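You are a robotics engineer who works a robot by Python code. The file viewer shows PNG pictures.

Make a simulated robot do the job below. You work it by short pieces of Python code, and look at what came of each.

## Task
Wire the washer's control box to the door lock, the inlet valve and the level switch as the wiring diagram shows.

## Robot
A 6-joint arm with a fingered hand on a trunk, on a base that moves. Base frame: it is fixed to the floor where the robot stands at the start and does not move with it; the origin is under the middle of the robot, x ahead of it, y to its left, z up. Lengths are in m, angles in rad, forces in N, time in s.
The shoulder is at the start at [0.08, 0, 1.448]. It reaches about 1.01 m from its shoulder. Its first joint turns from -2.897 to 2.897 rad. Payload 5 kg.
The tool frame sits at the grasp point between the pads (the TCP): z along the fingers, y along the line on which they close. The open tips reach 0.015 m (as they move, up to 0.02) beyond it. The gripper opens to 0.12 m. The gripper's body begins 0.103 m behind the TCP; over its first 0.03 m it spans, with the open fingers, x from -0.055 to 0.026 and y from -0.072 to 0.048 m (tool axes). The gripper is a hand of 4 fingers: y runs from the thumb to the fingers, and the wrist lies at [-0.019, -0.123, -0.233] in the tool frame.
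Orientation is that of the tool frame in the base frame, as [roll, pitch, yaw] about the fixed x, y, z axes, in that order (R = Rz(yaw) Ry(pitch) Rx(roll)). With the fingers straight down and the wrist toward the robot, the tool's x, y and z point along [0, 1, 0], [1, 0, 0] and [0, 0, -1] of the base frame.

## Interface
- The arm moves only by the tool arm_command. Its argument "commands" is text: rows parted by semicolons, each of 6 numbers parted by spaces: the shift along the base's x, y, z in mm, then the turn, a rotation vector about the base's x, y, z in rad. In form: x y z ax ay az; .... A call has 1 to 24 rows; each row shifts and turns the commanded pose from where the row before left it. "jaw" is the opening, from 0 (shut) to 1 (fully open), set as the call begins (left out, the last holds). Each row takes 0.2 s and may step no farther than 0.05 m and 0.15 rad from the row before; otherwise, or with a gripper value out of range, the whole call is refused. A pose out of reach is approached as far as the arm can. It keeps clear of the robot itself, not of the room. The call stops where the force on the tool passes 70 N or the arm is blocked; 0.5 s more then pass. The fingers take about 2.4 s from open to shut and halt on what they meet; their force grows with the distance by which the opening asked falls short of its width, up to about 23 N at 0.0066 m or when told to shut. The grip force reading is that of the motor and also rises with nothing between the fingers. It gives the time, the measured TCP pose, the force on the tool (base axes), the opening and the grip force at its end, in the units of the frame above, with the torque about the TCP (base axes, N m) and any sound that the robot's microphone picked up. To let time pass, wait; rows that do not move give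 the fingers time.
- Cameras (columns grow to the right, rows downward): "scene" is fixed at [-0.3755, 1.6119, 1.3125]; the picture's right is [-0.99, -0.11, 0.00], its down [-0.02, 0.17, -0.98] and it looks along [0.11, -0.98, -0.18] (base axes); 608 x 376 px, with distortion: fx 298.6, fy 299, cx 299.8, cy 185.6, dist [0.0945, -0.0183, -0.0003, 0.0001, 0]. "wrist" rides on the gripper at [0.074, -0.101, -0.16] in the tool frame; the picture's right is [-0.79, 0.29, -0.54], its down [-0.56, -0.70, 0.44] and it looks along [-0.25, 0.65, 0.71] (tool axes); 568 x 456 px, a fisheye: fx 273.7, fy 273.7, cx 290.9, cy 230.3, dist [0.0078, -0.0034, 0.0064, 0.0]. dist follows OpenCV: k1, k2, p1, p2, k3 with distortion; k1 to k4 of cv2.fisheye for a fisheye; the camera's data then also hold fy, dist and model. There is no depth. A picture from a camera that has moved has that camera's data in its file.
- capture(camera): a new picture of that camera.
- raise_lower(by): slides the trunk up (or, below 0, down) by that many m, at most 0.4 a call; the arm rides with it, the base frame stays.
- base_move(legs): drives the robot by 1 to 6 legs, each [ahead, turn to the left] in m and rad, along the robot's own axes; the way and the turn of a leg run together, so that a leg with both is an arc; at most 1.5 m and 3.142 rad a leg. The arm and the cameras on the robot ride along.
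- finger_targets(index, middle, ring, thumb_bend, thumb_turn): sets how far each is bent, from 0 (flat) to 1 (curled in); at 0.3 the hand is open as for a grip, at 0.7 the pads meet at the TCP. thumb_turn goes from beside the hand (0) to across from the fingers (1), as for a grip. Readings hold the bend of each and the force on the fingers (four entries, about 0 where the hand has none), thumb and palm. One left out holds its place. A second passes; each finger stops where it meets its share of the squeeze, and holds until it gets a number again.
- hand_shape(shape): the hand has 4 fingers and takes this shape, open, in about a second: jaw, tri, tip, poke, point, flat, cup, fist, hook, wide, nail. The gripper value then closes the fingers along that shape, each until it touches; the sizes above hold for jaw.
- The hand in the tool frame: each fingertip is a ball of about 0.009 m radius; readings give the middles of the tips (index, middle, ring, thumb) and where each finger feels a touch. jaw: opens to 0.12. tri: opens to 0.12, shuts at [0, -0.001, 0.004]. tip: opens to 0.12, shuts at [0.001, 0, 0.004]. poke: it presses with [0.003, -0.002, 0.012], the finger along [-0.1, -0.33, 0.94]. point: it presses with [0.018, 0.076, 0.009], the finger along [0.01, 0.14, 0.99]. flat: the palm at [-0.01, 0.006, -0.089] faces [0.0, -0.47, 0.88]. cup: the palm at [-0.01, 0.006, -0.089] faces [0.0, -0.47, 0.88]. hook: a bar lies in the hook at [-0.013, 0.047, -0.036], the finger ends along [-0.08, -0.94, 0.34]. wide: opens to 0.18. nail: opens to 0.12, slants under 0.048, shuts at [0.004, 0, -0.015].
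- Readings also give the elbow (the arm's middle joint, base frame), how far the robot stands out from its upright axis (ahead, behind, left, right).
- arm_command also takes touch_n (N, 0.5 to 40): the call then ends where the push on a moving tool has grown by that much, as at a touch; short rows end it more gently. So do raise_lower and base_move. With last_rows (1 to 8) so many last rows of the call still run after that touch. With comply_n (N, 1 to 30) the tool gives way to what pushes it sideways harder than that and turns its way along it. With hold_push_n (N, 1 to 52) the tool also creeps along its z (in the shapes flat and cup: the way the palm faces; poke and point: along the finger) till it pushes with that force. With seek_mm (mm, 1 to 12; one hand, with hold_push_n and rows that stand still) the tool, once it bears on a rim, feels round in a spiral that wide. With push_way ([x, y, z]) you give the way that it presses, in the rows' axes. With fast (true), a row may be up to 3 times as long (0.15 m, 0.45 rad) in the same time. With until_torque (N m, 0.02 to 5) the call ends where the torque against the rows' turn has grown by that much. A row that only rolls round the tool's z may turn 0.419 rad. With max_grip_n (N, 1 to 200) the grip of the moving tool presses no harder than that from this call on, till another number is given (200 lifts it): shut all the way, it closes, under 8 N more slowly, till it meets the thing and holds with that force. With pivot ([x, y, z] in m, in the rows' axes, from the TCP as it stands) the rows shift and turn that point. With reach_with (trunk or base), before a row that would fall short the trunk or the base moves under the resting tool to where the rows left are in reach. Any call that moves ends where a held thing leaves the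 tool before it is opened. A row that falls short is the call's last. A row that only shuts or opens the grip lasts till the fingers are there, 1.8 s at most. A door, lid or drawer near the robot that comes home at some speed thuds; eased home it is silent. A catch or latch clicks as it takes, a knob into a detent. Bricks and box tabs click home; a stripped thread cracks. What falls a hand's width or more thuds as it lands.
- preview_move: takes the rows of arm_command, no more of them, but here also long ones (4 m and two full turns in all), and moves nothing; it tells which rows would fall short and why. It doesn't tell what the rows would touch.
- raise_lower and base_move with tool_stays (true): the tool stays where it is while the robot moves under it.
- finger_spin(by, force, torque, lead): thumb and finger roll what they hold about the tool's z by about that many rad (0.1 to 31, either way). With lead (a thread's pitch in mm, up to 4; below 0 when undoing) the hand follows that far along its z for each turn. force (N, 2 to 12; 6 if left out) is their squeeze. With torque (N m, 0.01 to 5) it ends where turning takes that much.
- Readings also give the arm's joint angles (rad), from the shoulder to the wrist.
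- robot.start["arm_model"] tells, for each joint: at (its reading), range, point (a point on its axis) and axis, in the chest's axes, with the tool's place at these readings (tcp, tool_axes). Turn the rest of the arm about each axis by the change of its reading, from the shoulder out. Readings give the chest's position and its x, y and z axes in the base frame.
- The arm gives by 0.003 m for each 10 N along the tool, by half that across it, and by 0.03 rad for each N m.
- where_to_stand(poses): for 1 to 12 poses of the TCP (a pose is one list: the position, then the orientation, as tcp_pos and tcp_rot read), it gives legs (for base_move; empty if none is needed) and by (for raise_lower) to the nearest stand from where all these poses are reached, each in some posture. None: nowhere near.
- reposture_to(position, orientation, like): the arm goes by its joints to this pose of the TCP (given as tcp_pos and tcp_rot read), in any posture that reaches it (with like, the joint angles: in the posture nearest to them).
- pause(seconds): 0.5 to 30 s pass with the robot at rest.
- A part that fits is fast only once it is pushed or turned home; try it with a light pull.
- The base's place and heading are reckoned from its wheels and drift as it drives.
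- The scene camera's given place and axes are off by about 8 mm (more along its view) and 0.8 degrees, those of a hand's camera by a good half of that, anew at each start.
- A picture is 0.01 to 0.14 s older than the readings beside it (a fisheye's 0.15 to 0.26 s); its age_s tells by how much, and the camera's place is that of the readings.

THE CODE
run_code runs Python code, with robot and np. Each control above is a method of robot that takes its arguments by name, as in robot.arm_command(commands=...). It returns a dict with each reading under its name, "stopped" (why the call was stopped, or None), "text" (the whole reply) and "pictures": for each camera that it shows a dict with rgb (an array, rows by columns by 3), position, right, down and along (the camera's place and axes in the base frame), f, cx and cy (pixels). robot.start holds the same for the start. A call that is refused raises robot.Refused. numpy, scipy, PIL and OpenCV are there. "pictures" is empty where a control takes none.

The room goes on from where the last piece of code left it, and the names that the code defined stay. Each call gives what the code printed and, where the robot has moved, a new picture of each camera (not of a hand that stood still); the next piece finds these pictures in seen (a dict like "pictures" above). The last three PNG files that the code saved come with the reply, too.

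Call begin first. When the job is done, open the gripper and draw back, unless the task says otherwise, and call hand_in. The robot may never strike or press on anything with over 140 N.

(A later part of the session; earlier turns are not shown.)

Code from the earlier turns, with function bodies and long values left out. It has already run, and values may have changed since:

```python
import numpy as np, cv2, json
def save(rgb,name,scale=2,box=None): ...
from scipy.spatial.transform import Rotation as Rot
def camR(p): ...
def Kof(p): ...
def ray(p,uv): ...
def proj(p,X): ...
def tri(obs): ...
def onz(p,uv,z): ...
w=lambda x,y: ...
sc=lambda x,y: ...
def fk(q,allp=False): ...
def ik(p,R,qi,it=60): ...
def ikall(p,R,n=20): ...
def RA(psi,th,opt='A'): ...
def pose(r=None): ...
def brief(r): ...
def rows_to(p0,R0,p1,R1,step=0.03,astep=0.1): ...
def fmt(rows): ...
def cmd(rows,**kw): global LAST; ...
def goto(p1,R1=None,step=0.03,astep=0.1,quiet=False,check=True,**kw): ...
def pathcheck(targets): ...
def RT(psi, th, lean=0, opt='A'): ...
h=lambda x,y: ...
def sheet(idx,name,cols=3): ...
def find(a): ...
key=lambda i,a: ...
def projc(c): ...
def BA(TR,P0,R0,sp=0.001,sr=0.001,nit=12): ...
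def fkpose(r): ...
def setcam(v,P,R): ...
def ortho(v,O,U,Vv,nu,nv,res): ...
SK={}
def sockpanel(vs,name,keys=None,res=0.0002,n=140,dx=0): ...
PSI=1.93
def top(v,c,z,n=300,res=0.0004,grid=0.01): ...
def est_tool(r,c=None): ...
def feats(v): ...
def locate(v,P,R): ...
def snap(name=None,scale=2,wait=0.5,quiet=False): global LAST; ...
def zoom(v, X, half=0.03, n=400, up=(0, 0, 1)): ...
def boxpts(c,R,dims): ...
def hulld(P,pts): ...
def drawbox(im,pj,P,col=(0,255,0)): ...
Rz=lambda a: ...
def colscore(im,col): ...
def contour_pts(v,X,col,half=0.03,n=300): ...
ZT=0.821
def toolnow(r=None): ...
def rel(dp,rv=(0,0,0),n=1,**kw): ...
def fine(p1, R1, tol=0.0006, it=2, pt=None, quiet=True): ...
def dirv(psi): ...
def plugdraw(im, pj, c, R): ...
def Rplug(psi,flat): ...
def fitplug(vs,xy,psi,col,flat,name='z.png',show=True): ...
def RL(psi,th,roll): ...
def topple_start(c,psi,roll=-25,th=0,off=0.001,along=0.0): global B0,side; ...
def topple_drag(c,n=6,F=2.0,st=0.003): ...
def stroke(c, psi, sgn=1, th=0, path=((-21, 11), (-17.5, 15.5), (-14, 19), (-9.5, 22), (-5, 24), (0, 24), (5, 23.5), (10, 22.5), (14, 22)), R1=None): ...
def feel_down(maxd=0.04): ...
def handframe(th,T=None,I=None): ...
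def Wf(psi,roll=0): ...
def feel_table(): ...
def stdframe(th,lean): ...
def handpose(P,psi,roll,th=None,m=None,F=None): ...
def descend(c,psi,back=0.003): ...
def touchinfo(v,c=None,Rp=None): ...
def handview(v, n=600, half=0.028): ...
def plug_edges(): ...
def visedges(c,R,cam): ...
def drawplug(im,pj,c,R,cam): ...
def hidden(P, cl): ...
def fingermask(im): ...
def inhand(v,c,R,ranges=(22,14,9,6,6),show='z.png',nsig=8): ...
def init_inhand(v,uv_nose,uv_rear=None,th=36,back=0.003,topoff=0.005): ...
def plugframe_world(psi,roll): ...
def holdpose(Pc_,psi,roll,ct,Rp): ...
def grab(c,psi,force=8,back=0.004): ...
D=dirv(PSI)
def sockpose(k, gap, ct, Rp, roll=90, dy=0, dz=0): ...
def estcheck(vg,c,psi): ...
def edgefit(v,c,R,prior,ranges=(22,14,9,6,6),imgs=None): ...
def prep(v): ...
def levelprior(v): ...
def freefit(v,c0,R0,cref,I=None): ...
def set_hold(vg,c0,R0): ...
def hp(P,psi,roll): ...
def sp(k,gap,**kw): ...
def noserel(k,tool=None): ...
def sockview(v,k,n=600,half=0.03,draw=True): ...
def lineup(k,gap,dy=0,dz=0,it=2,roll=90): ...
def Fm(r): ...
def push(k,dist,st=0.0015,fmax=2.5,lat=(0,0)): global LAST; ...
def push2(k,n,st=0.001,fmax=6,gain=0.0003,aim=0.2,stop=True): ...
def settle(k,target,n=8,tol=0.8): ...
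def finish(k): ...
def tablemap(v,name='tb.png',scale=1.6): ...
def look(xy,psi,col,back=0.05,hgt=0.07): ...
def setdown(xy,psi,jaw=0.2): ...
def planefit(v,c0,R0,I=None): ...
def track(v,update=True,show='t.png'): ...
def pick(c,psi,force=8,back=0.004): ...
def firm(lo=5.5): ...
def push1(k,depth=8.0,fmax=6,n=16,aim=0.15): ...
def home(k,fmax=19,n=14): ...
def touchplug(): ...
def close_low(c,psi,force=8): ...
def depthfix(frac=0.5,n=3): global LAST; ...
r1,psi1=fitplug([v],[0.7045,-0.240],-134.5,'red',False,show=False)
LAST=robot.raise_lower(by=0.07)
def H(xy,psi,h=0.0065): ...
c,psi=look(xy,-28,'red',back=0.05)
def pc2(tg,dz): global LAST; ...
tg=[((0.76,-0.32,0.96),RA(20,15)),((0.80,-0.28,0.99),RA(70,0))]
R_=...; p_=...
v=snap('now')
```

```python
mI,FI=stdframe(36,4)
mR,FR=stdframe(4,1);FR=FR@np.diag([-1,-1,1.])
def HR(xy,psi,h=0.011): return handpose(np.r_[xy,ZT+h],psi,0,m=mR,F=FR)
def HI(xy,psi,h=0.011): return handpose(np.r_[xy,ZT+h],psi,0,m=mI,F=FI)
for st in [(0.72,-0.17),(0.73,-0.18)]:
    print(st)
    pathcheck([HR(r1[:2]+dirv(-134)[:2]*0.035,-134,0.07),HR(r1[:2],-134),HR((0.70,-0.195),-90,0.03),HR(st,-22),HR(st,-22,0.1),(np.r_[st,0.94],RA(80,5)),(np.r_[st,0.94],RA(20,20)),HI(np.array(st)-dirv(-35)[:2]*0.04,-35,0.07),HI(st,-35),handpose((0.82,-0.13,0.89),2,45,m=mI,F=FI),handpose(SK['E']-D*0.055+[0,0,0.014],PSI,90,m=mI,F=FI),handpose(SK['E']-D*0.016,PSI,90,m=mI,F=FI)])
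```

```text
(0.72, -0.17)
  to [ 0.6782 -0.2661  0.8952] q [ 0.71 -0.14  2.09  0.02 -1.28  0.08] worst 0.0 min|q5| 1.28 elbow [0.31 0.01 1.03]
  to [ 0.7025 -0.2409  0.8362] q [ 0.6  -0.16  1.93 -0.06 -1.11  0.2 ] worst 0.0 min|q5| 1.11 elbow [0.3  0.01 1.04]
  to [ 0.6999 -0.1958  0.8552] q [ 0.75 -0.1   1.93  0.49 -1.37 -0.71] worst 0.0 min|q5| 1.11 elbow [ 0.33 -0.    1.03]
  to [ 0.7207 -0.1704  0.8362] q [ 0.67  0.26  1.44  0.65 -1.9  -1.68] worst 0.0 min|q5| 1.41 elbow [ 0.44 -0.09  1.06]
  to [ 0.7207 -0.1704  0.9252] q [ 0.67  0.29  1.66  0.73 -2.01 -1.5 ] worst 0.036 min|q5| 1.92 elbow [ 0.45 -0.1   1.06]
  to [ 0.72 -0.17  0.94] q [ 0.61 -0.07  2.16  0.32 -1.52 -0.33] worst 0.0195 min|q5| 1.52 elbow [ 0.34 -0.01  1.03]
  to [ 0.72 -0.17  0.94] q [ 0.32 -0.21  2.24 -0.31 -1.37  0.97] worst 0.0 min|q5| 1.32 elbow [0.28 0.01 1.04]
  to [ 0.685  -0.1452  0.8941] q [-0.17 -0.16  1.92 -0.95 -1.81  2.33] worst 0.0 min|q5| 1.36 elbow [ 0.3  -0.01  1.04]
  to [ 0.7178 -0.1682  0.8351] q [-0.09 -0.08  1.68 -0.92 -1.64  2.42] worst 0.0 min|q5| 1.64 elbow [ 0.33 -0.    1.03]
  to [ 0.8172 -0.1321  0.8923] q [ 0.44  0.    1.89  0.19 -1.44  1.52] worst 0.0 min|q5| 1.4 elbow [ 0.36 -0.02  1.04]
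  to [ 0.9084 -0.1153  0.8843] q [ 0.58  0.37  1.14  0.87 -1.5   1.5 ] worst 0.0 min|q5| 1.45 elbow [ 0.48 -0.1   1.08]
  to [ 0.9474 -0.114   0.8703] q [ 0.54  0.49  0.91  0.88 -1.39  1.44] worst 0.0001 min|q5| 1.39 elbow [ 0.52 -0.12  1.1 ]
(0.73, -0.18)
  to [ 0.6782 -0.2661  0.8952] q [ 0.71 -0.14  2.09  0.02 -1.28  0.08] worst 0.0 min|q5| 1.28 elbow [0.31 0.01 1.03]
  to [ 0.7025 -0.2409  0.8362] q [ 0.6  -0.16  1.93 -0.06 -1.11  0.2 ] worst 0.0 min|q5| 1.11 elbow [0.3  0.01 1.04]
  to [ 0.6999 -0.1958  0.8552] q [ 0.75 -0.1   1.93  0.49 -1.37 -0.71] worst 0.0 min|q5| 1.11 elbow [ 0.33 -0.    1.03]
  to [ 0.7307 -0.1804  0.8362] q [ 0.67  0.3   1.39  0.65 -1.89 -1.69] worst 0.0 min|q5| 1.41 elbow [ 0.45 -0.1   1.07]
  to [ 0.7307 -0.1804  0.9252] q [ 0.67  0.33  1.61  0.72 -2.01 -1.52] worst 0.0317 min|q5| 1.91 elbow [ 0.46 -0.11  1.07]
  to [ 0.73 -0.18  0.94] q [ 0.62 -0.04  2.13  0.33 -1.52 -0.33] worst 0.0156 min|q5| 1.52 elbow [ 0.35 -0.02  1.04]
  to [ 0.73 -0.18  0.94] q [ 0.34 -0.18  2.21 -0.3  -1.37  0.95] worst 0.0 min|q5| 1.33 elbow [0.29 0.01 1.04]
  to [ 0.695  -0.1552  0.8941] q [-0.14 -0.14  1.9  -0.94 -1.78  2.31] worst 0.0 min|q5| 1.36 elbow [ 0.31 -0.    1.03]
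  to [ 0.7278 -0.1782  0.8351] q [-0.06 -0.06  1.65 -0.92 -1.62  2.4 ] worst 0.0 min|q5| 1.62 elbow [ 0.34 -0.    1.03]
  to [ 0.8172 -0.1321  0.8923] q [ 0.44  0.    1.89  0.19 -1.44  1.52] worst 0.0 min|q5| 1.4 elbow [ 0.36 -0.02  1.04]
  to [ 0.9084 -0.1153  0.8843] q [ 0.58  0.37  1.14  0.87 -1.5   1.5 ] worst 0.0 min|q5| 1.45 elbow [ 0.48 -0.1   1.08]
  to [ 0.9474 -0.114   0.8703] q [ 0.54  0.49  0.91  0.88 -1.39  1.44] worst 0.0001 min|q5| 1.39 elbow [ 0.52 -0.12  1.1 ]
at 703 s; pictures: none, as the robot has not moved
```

```python
m0,F0=mR,FR
c,psi=look(r1[:2],-134,'red',back=-0.035)
print(c,psi)
assert np.linalg.norm(c[:2]-r1[:2])<0.004 and abs(psi+134)<5
pick(c,psi,back=0.002)
```

```text
view 217 tool [ 0.6771 -0.2645  0.8946] (59, 0.45, array([ 0.3, -0.5, -0. , -0. , -0.3,  1. ]))
plug red upright [   0.7019   -0.2391 -132.4851] res 0.52
[ 0.7019 -0.2391  0.8288] -132.48511948947422
fine: view 219 err mm [-0.9  0.2 -0.7] ang [-0.001 -0.001  0.002]
fine: view 221 err mm [ 0.  -0.3 -0.1] ang [-0.001 -0.002  0.001]
felt 7 [0.1, 0.0, 0.0, 0.0, 1.2, 0.1] [-0.42, 0.05, 1.33] [None, None, None, [0.0038, -0.0261, 0.0145]] ball heights idx,thumb [ 9.6 12. ]
close-up fit [ 0.7014 -0.2393  0.829 ] -133.90925786162077 1.0625261740877898
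pressed 0 [0.1, 0.0, 0.0, 0.0, 2.1, 0.0] [ 0.  -0.3  1. ]
gap 0.01 gf 8.1 ff [7.1, 0.1, 0.1, 0.1, 8.2, 0.0] F [-0.62, 0.3, 0.83] tips [0.0017, 0.0147, 0.0052] [-0.0002, -0.0141, 0.0029]
   touch 0 [0.0025, 0.0074, 0.0053] height 9.5 ball 9.7
   touch 3 [0.0012, -0.0083, 0.0045] height 10.0 ball 11.4
hold c [-2.9  0.7  6.3] d [-0.997  0.015 -0.069] n [-0.014 -1.    -0.017] grip at [-4.7  1.1 -1.7] bias [ 10.9 -16.1 -11.5] res 1.5 1.2
track: nose moved (plug axes) [-0.3 -0.   0.1] turn deg [-0.  0. -0.] res 1.2 128 tips [0.0029, 0.0141, 0.0049] [0.0014, -0.0135, 0.0029] ff 7.5
touches in plug frame [array([-4. , -7.8, -1.9]), array([-3.6,  6.5, -2. ])] [7.5, 0.0, 0.0, 0.0, 7.5, 0.1]
at 722 s; pictures: scene, wrist, z.png, i.png, t.png
```

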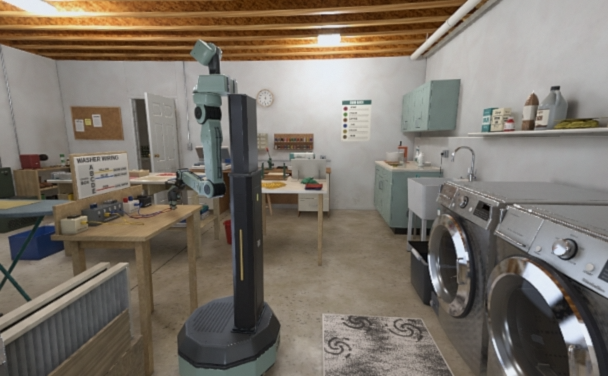

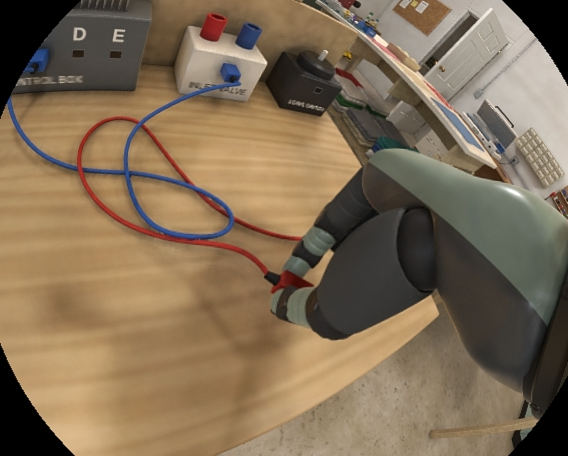

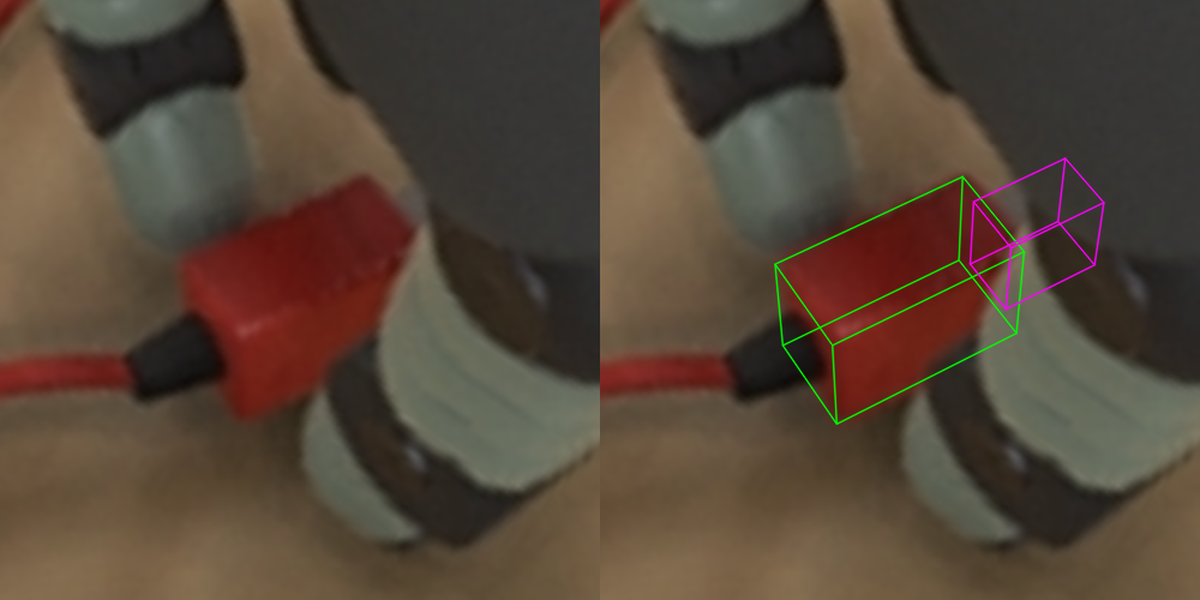

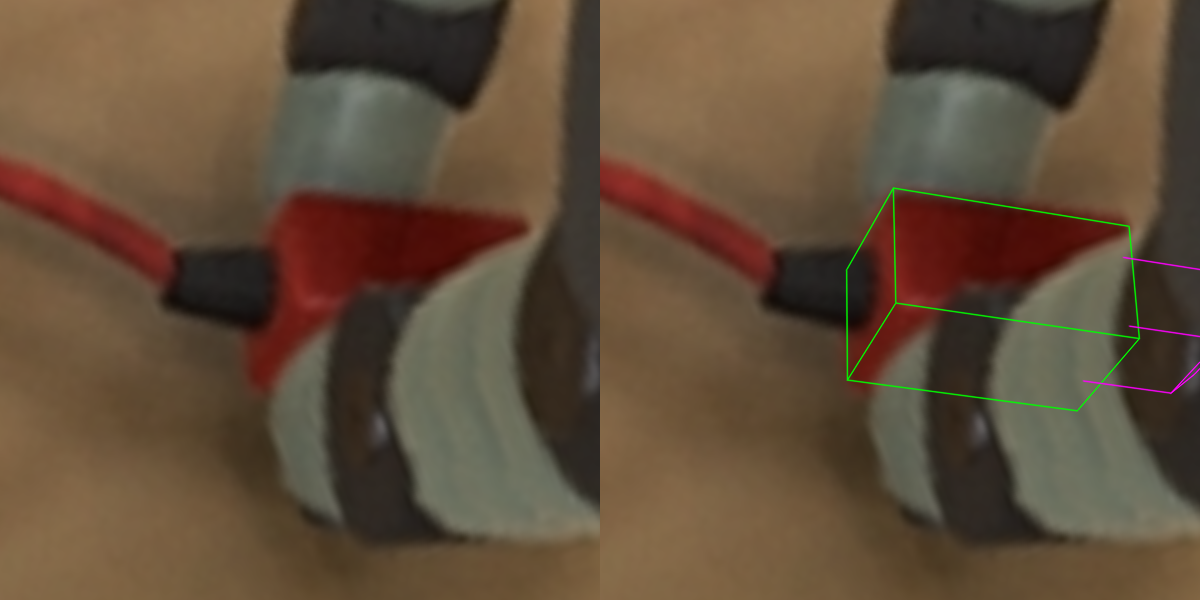

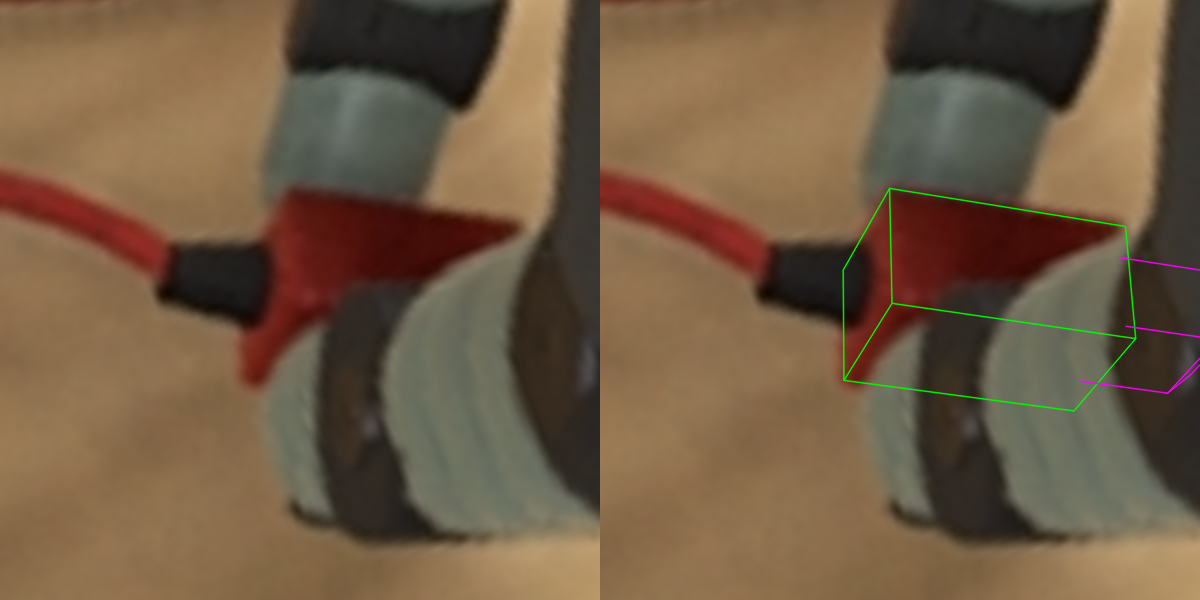

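```python
tg=[hp((0.697,-0.195,ZT+0.03),-92,0),hp((0.72,-0.165,ZT+0.026),-27,0),hp((0.72,-0.165,ZT+0.008),-27,0),hp((0.72,-0.165,ZT+0.048),-27,0)]
pathcheck(tg)
for p_,R_ in tg[:2]:
    goto(p_,R_,quiet=True,step=0.015,astep=0.07)
    print(LAST['finger forces'],LAST['force'])
v=snap();track(v,update=False)
```

```text
to [ 0.6964 -0.1928  0.8576] q [ 0.73 -0.12  1.96  0.46 -1.35 -0.65] worst 0.0 min|q5| 1.18 elbow [0.32 0.   1.03]
  to [ 0.7177 -0.1647  0.8536] q [ 0.67  0.22  1.55  0.68 -1.9  -1.55] worst 0.0 min|q5| 1.39 elbow [ 0.42 -0.08  1.05]
  to [ 0.7177 -0.1647  0.8356] q [ 0.67  0.22  1.5   0.67 -1.86 -1.59] worst 0.0 min|q5| 1.86 elbow [ 0.42 -0.08  1.05]
  to [ 0.7177 -0.1647  0.8756] q [ 0.67  0.22  1.61  0.69 -1.95 -1.51] worst 0.0 min|q5| 1.86 elbow [ 0.43 -0.08  1.05]
[6.8, 0.1, 0.0, 0.1, 6.8, 0.0] [-0.8, 0.7, 0.6]
[6.7, 0.1, 0.0, 0.0, 6.7, 0.0] [0.5, -0.2, -0.7]
view 225 tool [ 0.7167 -0.1652  0.8529] (82, 0.17, array([-0.3,  0.8,  0.1,  0.8, -1.4,  0.2]))
track: nose moved (plug axes) [-0.6  0.1  0.3] turn deg [-0.   0.1 -0.1] res 1.1 113 tips [0.0029, 0.0141, 0.0049] [0.0006, -0.0138, 0.0034] ff 6.8
at 729 s; pictures: scene, wrist, t.png
```

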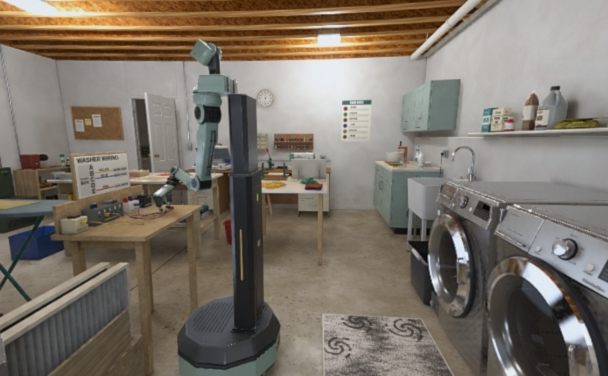

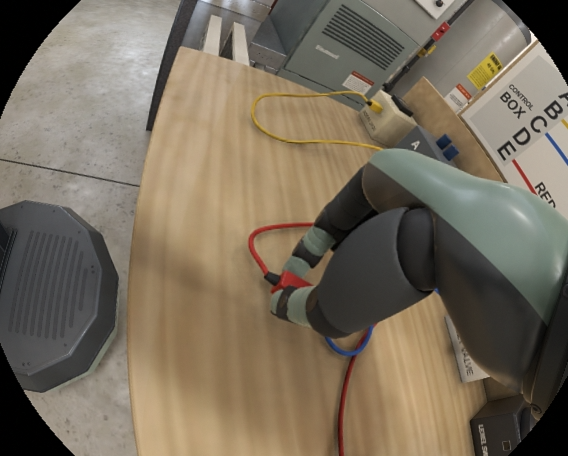

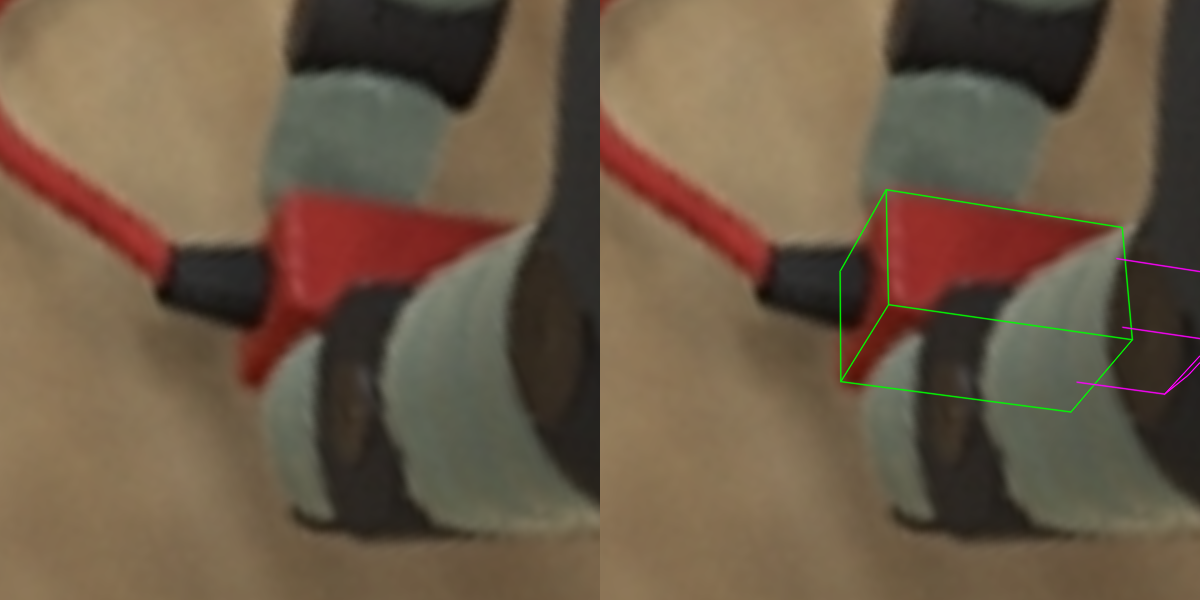

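```python
xy=np.array([0.722,-0.168])
setdown(xy,-23,jaw=0.2)
m0,F0=mI,FI
pl,Rl=handpose(np.r_[xy,ZT+0.07]-dirv(-35)*0.04,-35,0)
tg=[((0.722,-0.17,0.90),RA(135,3)),((0.74,-0.18,0.93),RA(80,3)),((0.75,-0.18,0.93),RA(20,18)),(pl+[0.01,0,0.02],Rl),(pl,Rl)]
pathcheck(tg)
for p_,R_ in tg[:-1]: goto(p_,R_,quiet=True)
c,psi=look(xy,-35,'red',back=0.04)
print(c,psi,LAST['chest position'])
```

```text
plug centre over table 8.5 [-0.25, -0.22, -0.1]
  to [ 0.722 -0.17   0.9  ] q [ 0.69  0.16  1.78  0.68 -1.85 -1.24] worst 0.0001 min|q5| 1.85 elbow [ 0.4  -0.07  1.05]
  to [ 0.74 -0.18  0.93] q [ 0.58 -0.03  2.09  0.28 -1.48 -0.33] worst 0.0 min|q5| 1.48 elbow [ 0.35 -0.02  1.03]
  to [ 0.75 -0.18  0.93] q [ 0.3  -0.12  2.14 -0.34 -1.39  0.98] worst 0.0 min|q5| 1.33 elbow [0.31 0.   1.03]
  to [ 0.697  -0.1432  0.9141] q [-0.18 -0.12  1.94 -0.96 -1.85  2.28] worst 0.0 min|q5| 1.39 elbow [ 0.32 -0.    1.03]
  to [ 0.687  -0.1432  0.8941] q [-0.18 -0.15  1.91 -0.95 -1.82  2.33] worst 0.0 min|q5| 1.82 elbow [ 0.3  -0.01  1.03]
view 227 tool [ 0.6855 -0.1416  0.8934] (132, 0.49, array([-0.2, -0. , -0. ,  1.2, -0.2,  0.7]))
plug red upright [  0.7176  -0.1716 -32.8543] res 0.82
[ 0.7176 -0.1716  0.8288] -32.854347461338854 [0.2456, -0.0019, 1.4426]
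at 747 s; pictures: scene, wrist, f.png
```

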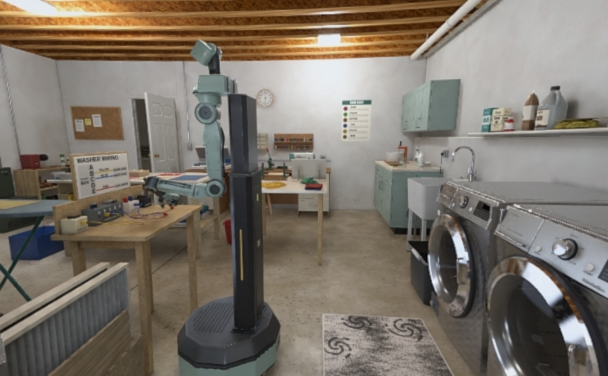

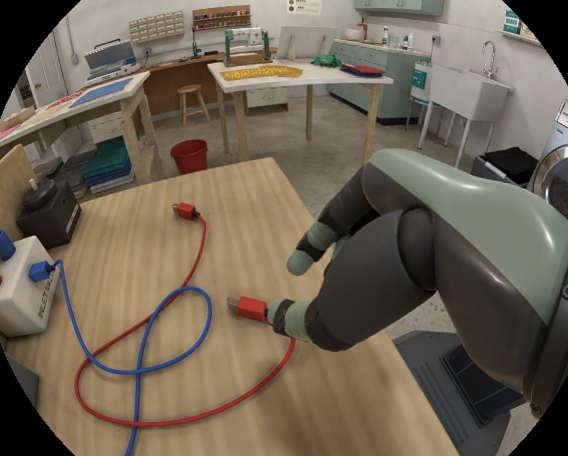

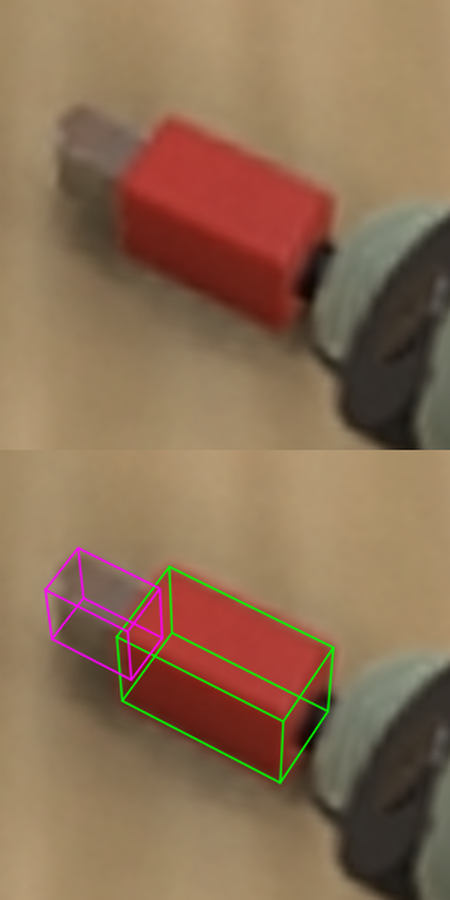

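```python
pick(c,psi)
depthfix()
```

```text
fine: view 229 err mm [-0.4  0.1 -0.8] ang [ 0.005  0.005 -0.004]
fine: view 231 err mm [ 0.1  0.  -0.6] ang [-0.001 -0.002 -0.003]
felt 4 [0.1, 0.0, 0.0, 0.0, 1.0, 0.0] [-0.12, 0.27, 0.32] [None, None, None, [-0.0076, -0.0241, 0.0146]] ball heights idx,thumb [14.3 11.6]
close-up fit [ 0.7172 -0.1726  0.829 ] -30.34997997739406 1.004029066669941
pressed 1 [0.0, 0.0, 0.0, 0.0, 2.4, 0.2] [-0.4  0.2  1.1]
gap 0.0097 gf 3.3 ff [4.3, 0.1, 0.0, 0.0, 5.2, 0.1] F [-0.17, 0.05, 0.83] tips [0.0018, 0.0138, 0.0049] [0.0016, -0.0146, 0.0041]
   touch 0 [0.002, 0.0068, 0.005] height 13.2 ball 13.6
   touch 3 [-0.0011, -0.0084, 0.0056] height 9.8 ball 12.2
hold c [ 1.6 -0.2 10.5] d [ 0.811 -0.085  0.58 ] n [0.028 0.994 0.106] grip at [-3.8 -1.2 -3.5] bias [ 1.4 -0.7  0.3] res 1.0 1.1
9 [3.7, 0.0, 0.0, 0.1, 3.6, 0.0] 4.6 [0.0011, -0.0151, 0.0026]
10.5 [4.5, 0.0, 0.1, 0.0, 4.4, 0.1] 4.6 [0.0007, -0.016, 0.0041]
12 [5.3, 0.0, 0.1, 0.0, 5.2, 0.0] 5.1 [0.0007, -0.016, 0.0041]
track: nose moved (plug axes) [-0.2  0.2 -0.1] turn deg [0.1 0.4 0.6] res 1.0 161 tips [0.0018, 0.0138, 0.0049] [0.0007, -0.016, 0.0041] ff 5.1
touches in plug frame [array([-3.1,  6.7, -4.6]), array([-3. , -7.3, -4.4])] [5.1, 0.0, 0.0, 0.1, 5.2, 0.0]
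depth fix mm -0.3 [ 0.  -0.  -0.8]
at 767 s; pictures: scene, wrist, z.png, i.png, t.png
```

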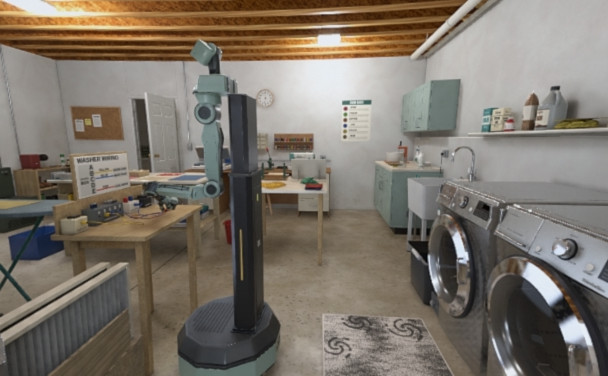

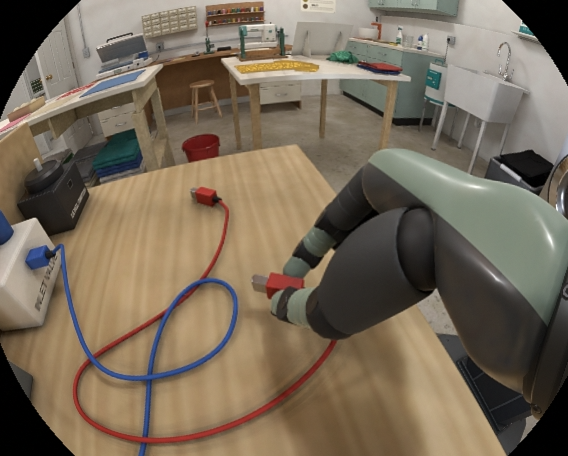

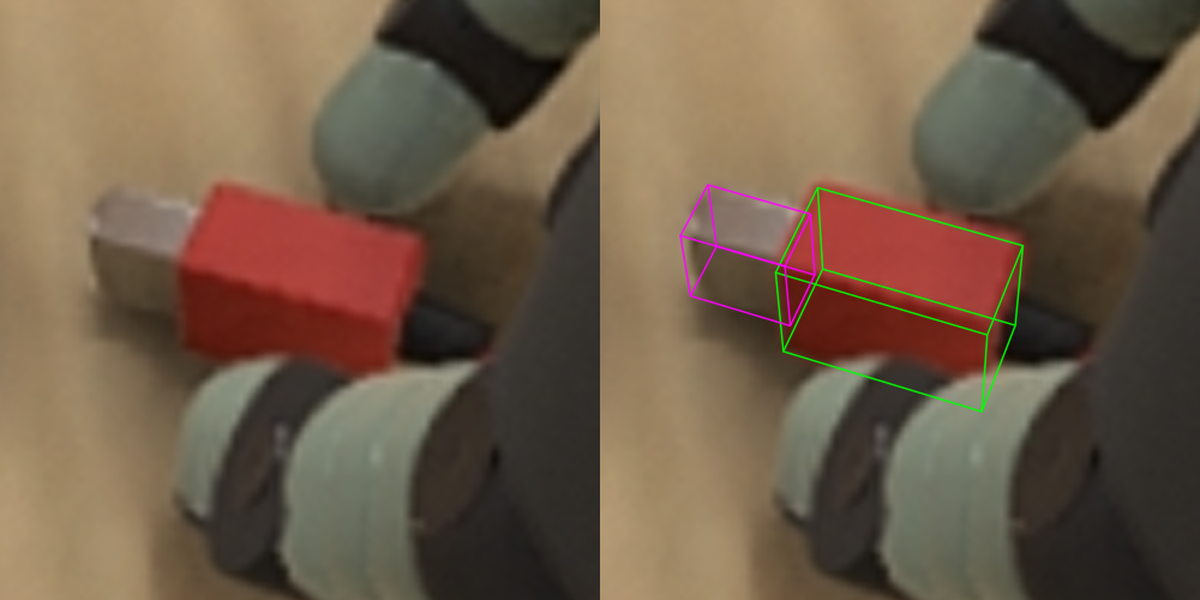

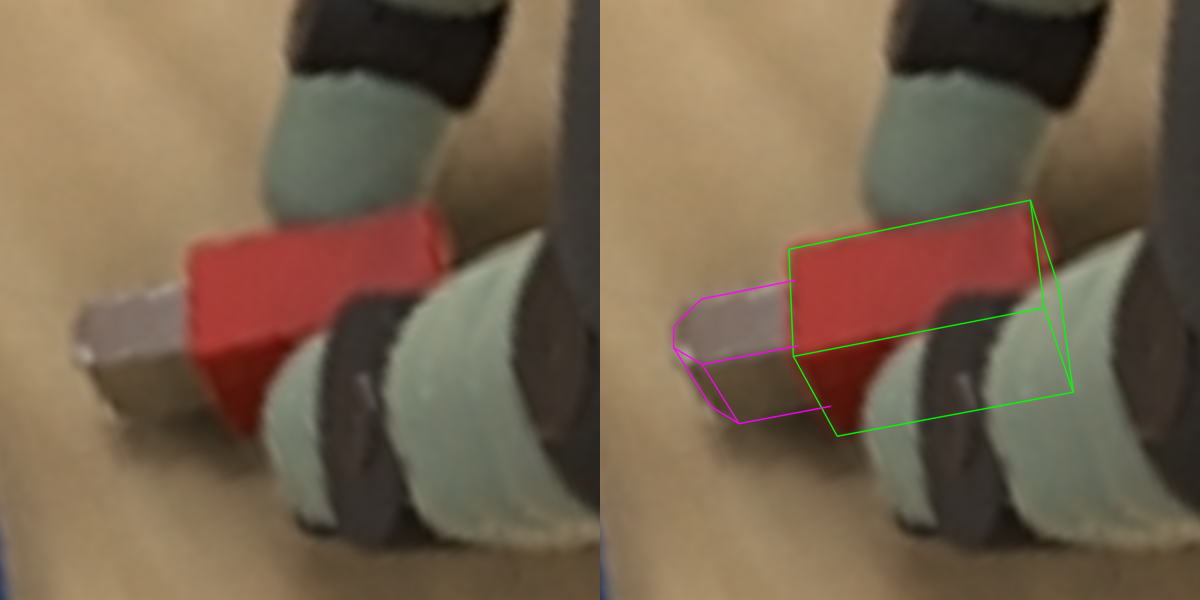

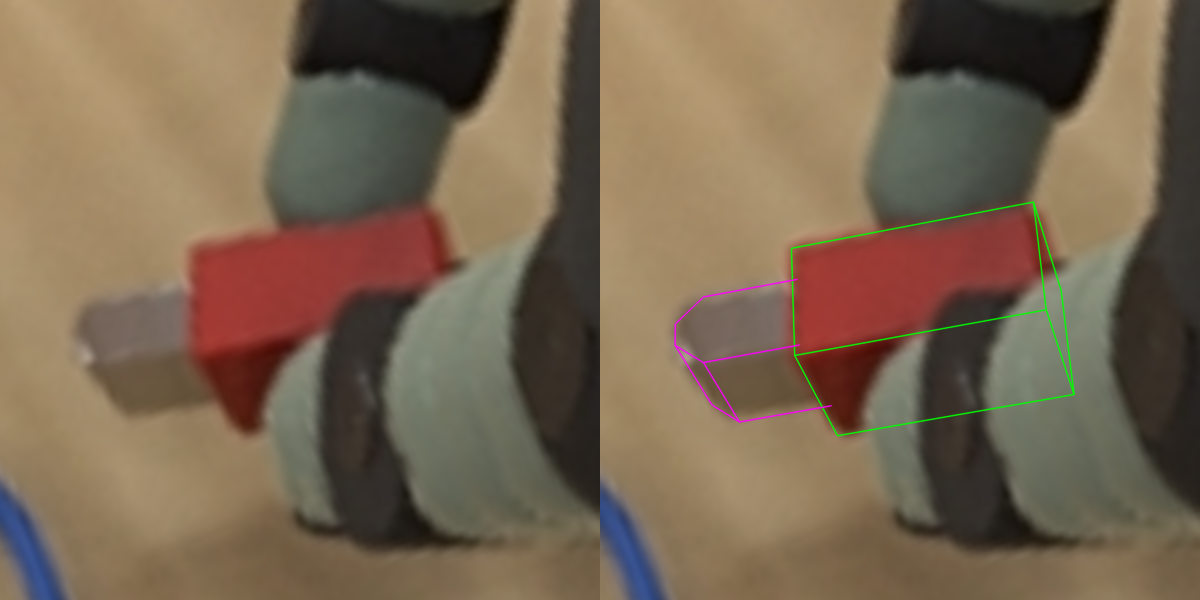

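```python
k='E'
tg=[hp((0.77,-0.14,0.885),-12,10),hp((0.84,-0.12,0.90),2,55),sp(k,0.04,dz=0.035),sp(k,0.025,dz=0.014)]
pathcheck(tg+[sp(k,-0.013)])
for p_,R_ in tg:
    goto(p_,R_,quiet=True,step=0.015,astep=0.07)
    print(LAST['finger forces'],LAST['force'])
v=snap();track(v,update=False)
```

```text
to [ 0.7629 -0.1391  0.8925] q [-0.02 -0.13  1.96 -0.7  -1.48  2.04] worst 0.0 min|q5| 1.48 elbow [ 0.31 -0.    1.03]
  to [ 0.8331 -0.126   0.9049] q [ 0.46  0.1   1.82  0.29 -1.59  1.62] worst 0.0 min|q5| 1.47 elbow [ 0.4  -0.04  1.04]
  to [ 0.8938 -0.1202  0.9058] q [ 0.59  0.36  1.25  0.82 -1.62  1.61] worst 0.0 min|q5| 1.59 elbow [ 0.48 -0.1   1.08]
  to [ 0.9088 -0.1197  0.8848] q [ 0.57  0.41  1.12  0.82 -1.55  1.56] worst 0.0 min|q5| 1.55 elbow [ 0.49 -0.11  1.08]
  to [ 0.9468 -0.1184  0.8708] q [ 0.54  0.52  0.89  0.83 -1.44  1.5 ] worst 0.0001 min|q5| 1.44 elbow [ 0.53 -0.12  1.11]
[5.3, 0.1, 0.0, 0.0, 5.2, 0.0] [0.5, -1.3, 0.3]
[5.5, 0.1, 0.0, 0.1, 5.3, 0.0] [-0.1, -0.5, 0.2]
[5.3, 0.0, 0.1, 0.0, 5.2, 0.1] [0.3, -0.5, 0.3]
[5.6, 0.0, 0.1, 0.0, 5.4, 0.0] [-0.5, 0.0, 0.9]
view 235 tool [ 0.9085 -0.1188  0.8845] (28, 0.58, array([ 0. ,  0.2, -0.3, -0.1,  0.3, -0.1]))
track: nose moved (plug axes) [-0.7 -1.4  1.1] turn deg [-0.4 -1.3 -2. ] res 1.5 162 tips [0.0018, 0.0138, 0.0049] [-0.0002, -0.0151, 0.0025] ff 5.5
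at 775 s; pictures: scene, wrist, t.png
```

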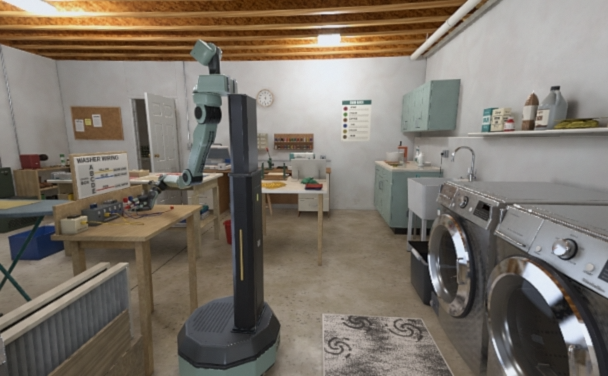

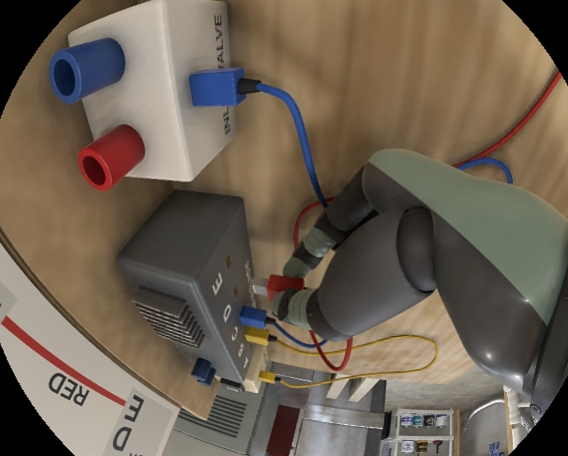

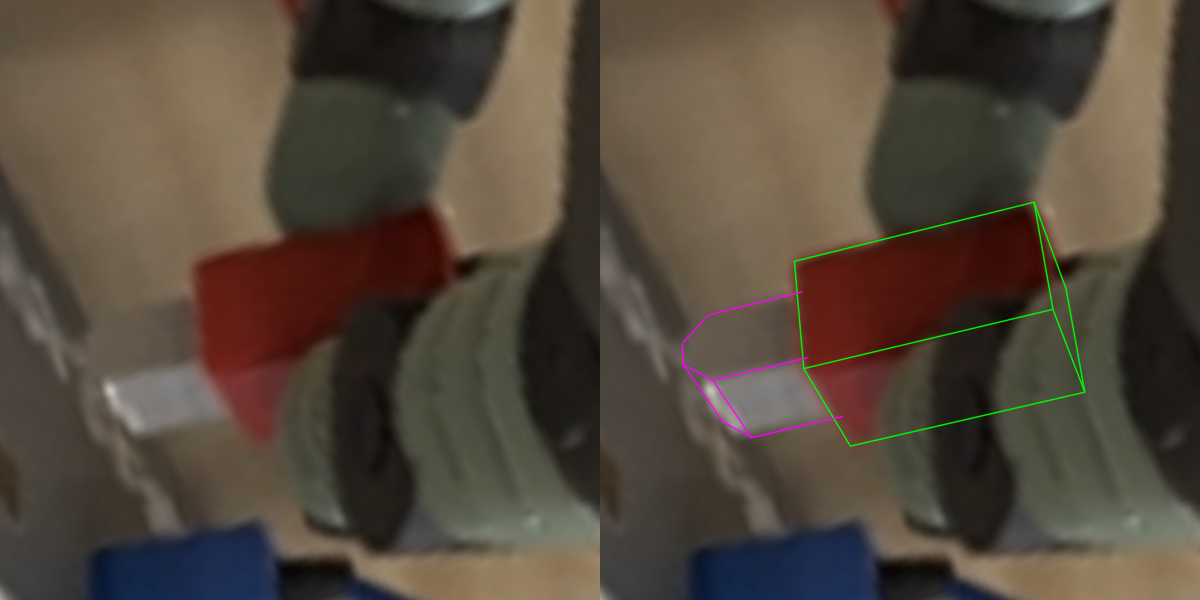

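```python
track(v,update=True)
v=lineup(k,0.012)
track(v,update=False);touchplug()
```

```text
track: nose moved (plug axes) [-0.7 -1.4  1.1] turn deg [-0.4 -1.3 -2. ] res 1.5 162 tips [0.0018, 0.0138, 0.0049] [-0.0002, -0.0151, 0.0025] ff 5.5
fine: view 238 err mm [-0.8 -0.3  0.1] ang [-0.005 -0.001 -0.003]
nose rel [-11.2   0.4  -0.1] [-11.2  -0.1   0.1] [-0.13, -0.24, -0.39]
track: nose moved (plug axes) [-0.8 -1.6  1.3] turn deg [-0.5 -1.7 -2.5] res 1.1 162 tips [0.0018, 0.0138, 0.0049] [-0.0002, -0.0151, 0.0025] ff 5.5
touches in plug frame [array([-4.,  7., -5.]), array([-2.8, -7.2, -5.4])] [5.5, 0.0, 0.1, 0.0, 5.3, 0.0]
at 779 s; pictures: scene, wrist, z.png, t.png
```

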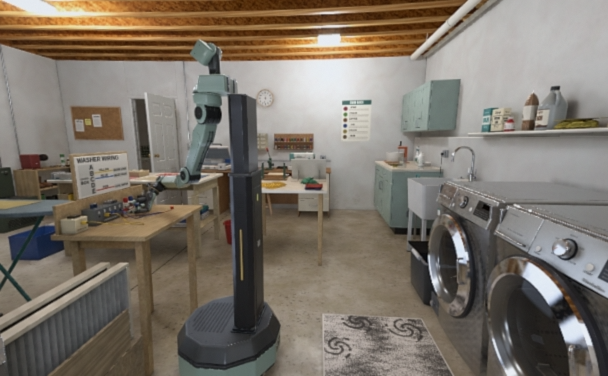

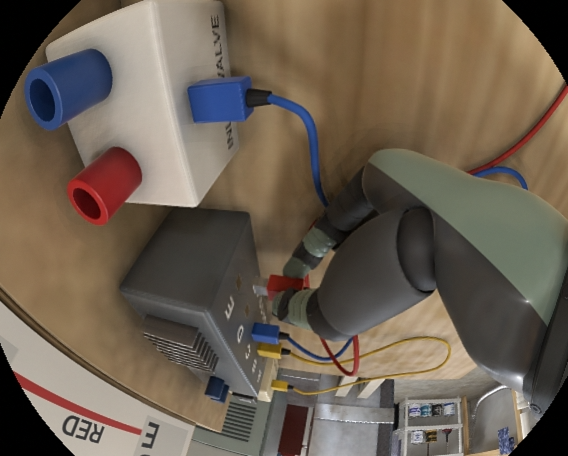

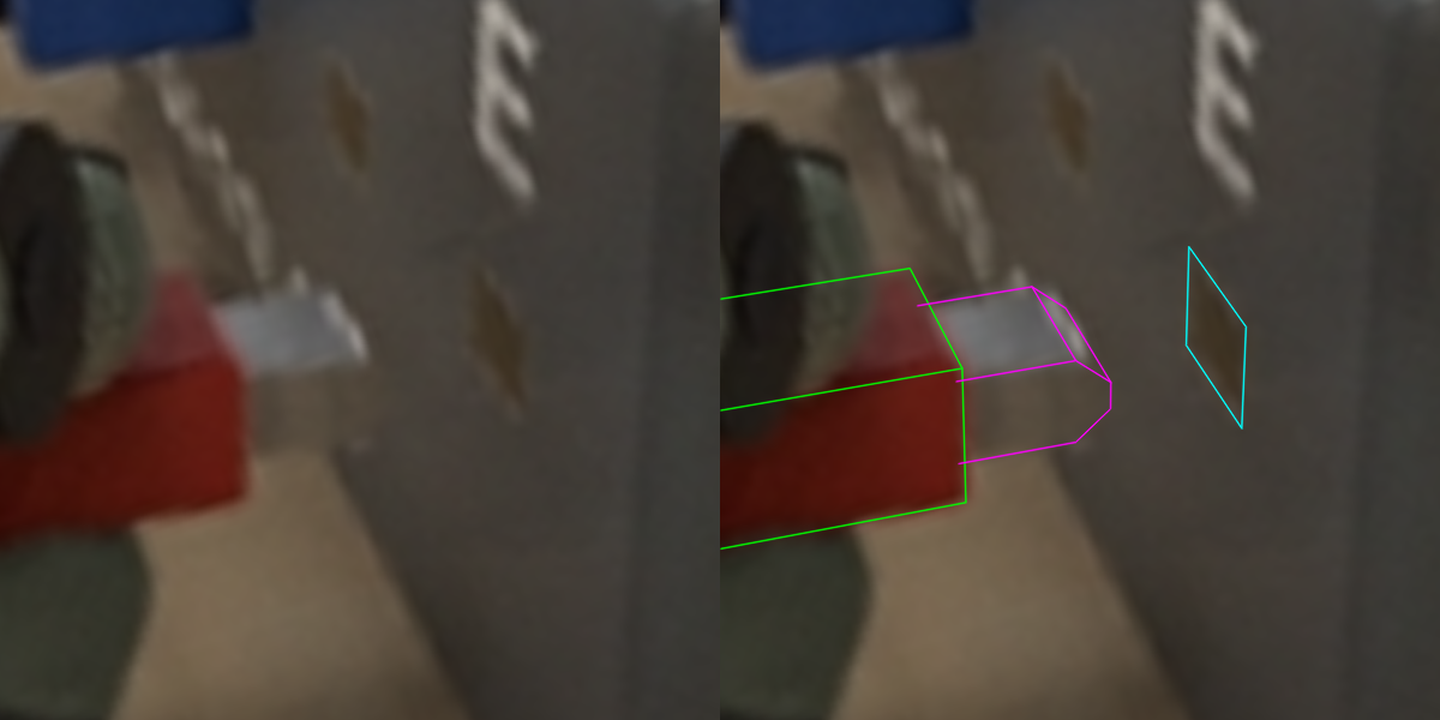

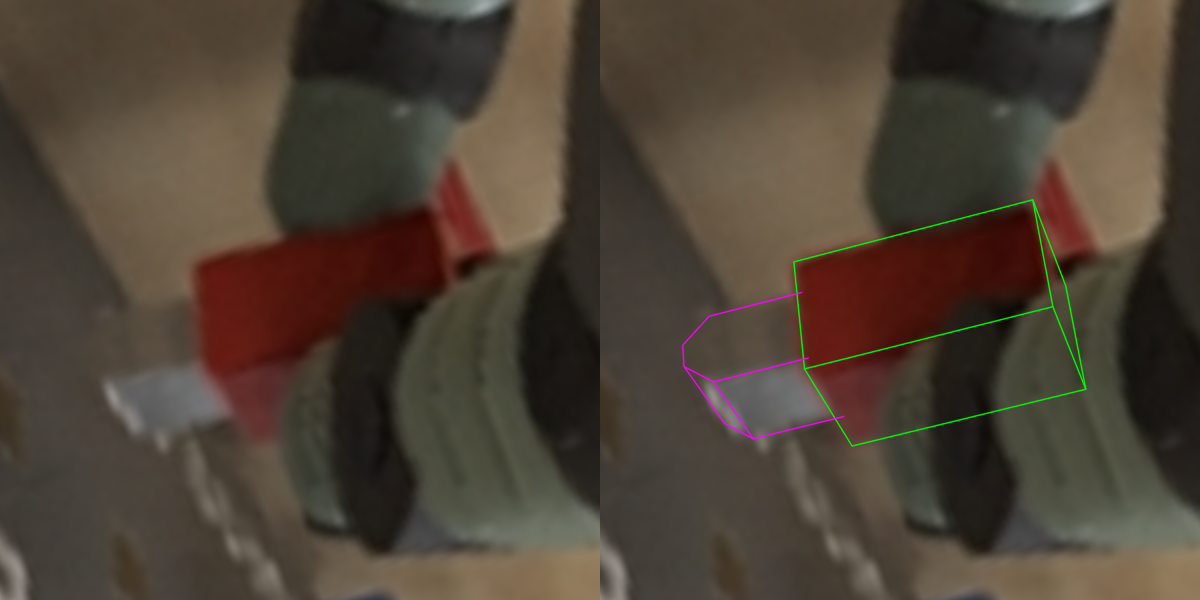

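```python
track(v,update=True,show=None)
v=lineup(k,0.005)
save(np.hstack(sockview(v,k)),'y.png',1.0)
v=push1(k)
```

```text
track: nose moved (plug axes) [-0.8 -1.6  1.3] turn deg [-0.5 -1.7 -2.5] res 1.1 162 tips [0.0018, 0.0138, 0.0049] [-0.0002, -0.0151, 0.0025] ff 5.5
fine: view 241 err mm [-0.   0.   0.4] ang [-0.004  0.     0.006]
nose rel [-4.9 -0.2 -0.3] [-4.4 -0.2 -0.1] [-0.22, 0.22, -0.07]
[-3.3 -0.6 -0.5] F [0.  0.1 0.2] th [-0.0002, -0.0151, 0.0025] 5.5 [] None
[-1.7 -1.5  1.5] F [-0.2 -0.3  0. ] th [-0.0002, -0.0151, 0.0025] 5.5 [] None
[-0.3 -0.4  0.7] F [ 0.3 -0.2 -0.4] th [-0.0002, -0.0151, 0.0025] 5.4 [] None
[ 0.7 -0.3  0.5] F [-0.  -0.   0.1] th [-0.0002, -0.0151, 0.0025] 5.4 [] None
[ 1.6 -1.5  0.9] F [-0.8 -0.5  0.1] th [-0.0004, -0.0153, 0.0035] 5.5 [] None
[ 2.5 -1.   0.4] F [-1.9 -0.3  0.1] th [-0.0009, -0.0145, 0.0033] 5.6 [] None
[ 3.1 -1.5  0.5] F [-3.4 -1.1 -0.4] th [-0.0012, -0.0135, 0.0027] 12.6 [] None
[ 4.2 -2.4 -0.1] F [-5.8 -1.2 -0.1] th [-0.002, -0.0134, 0.0036] 12.4 [] None
[ 4.3 -2.4 -0.1] F [-7.4 -1.9  0.4] th [-0.002, -0.0134, 0.0036] 12.6 [] None
at 792 s; pictures: scene, wrist, y.png, z.png
```

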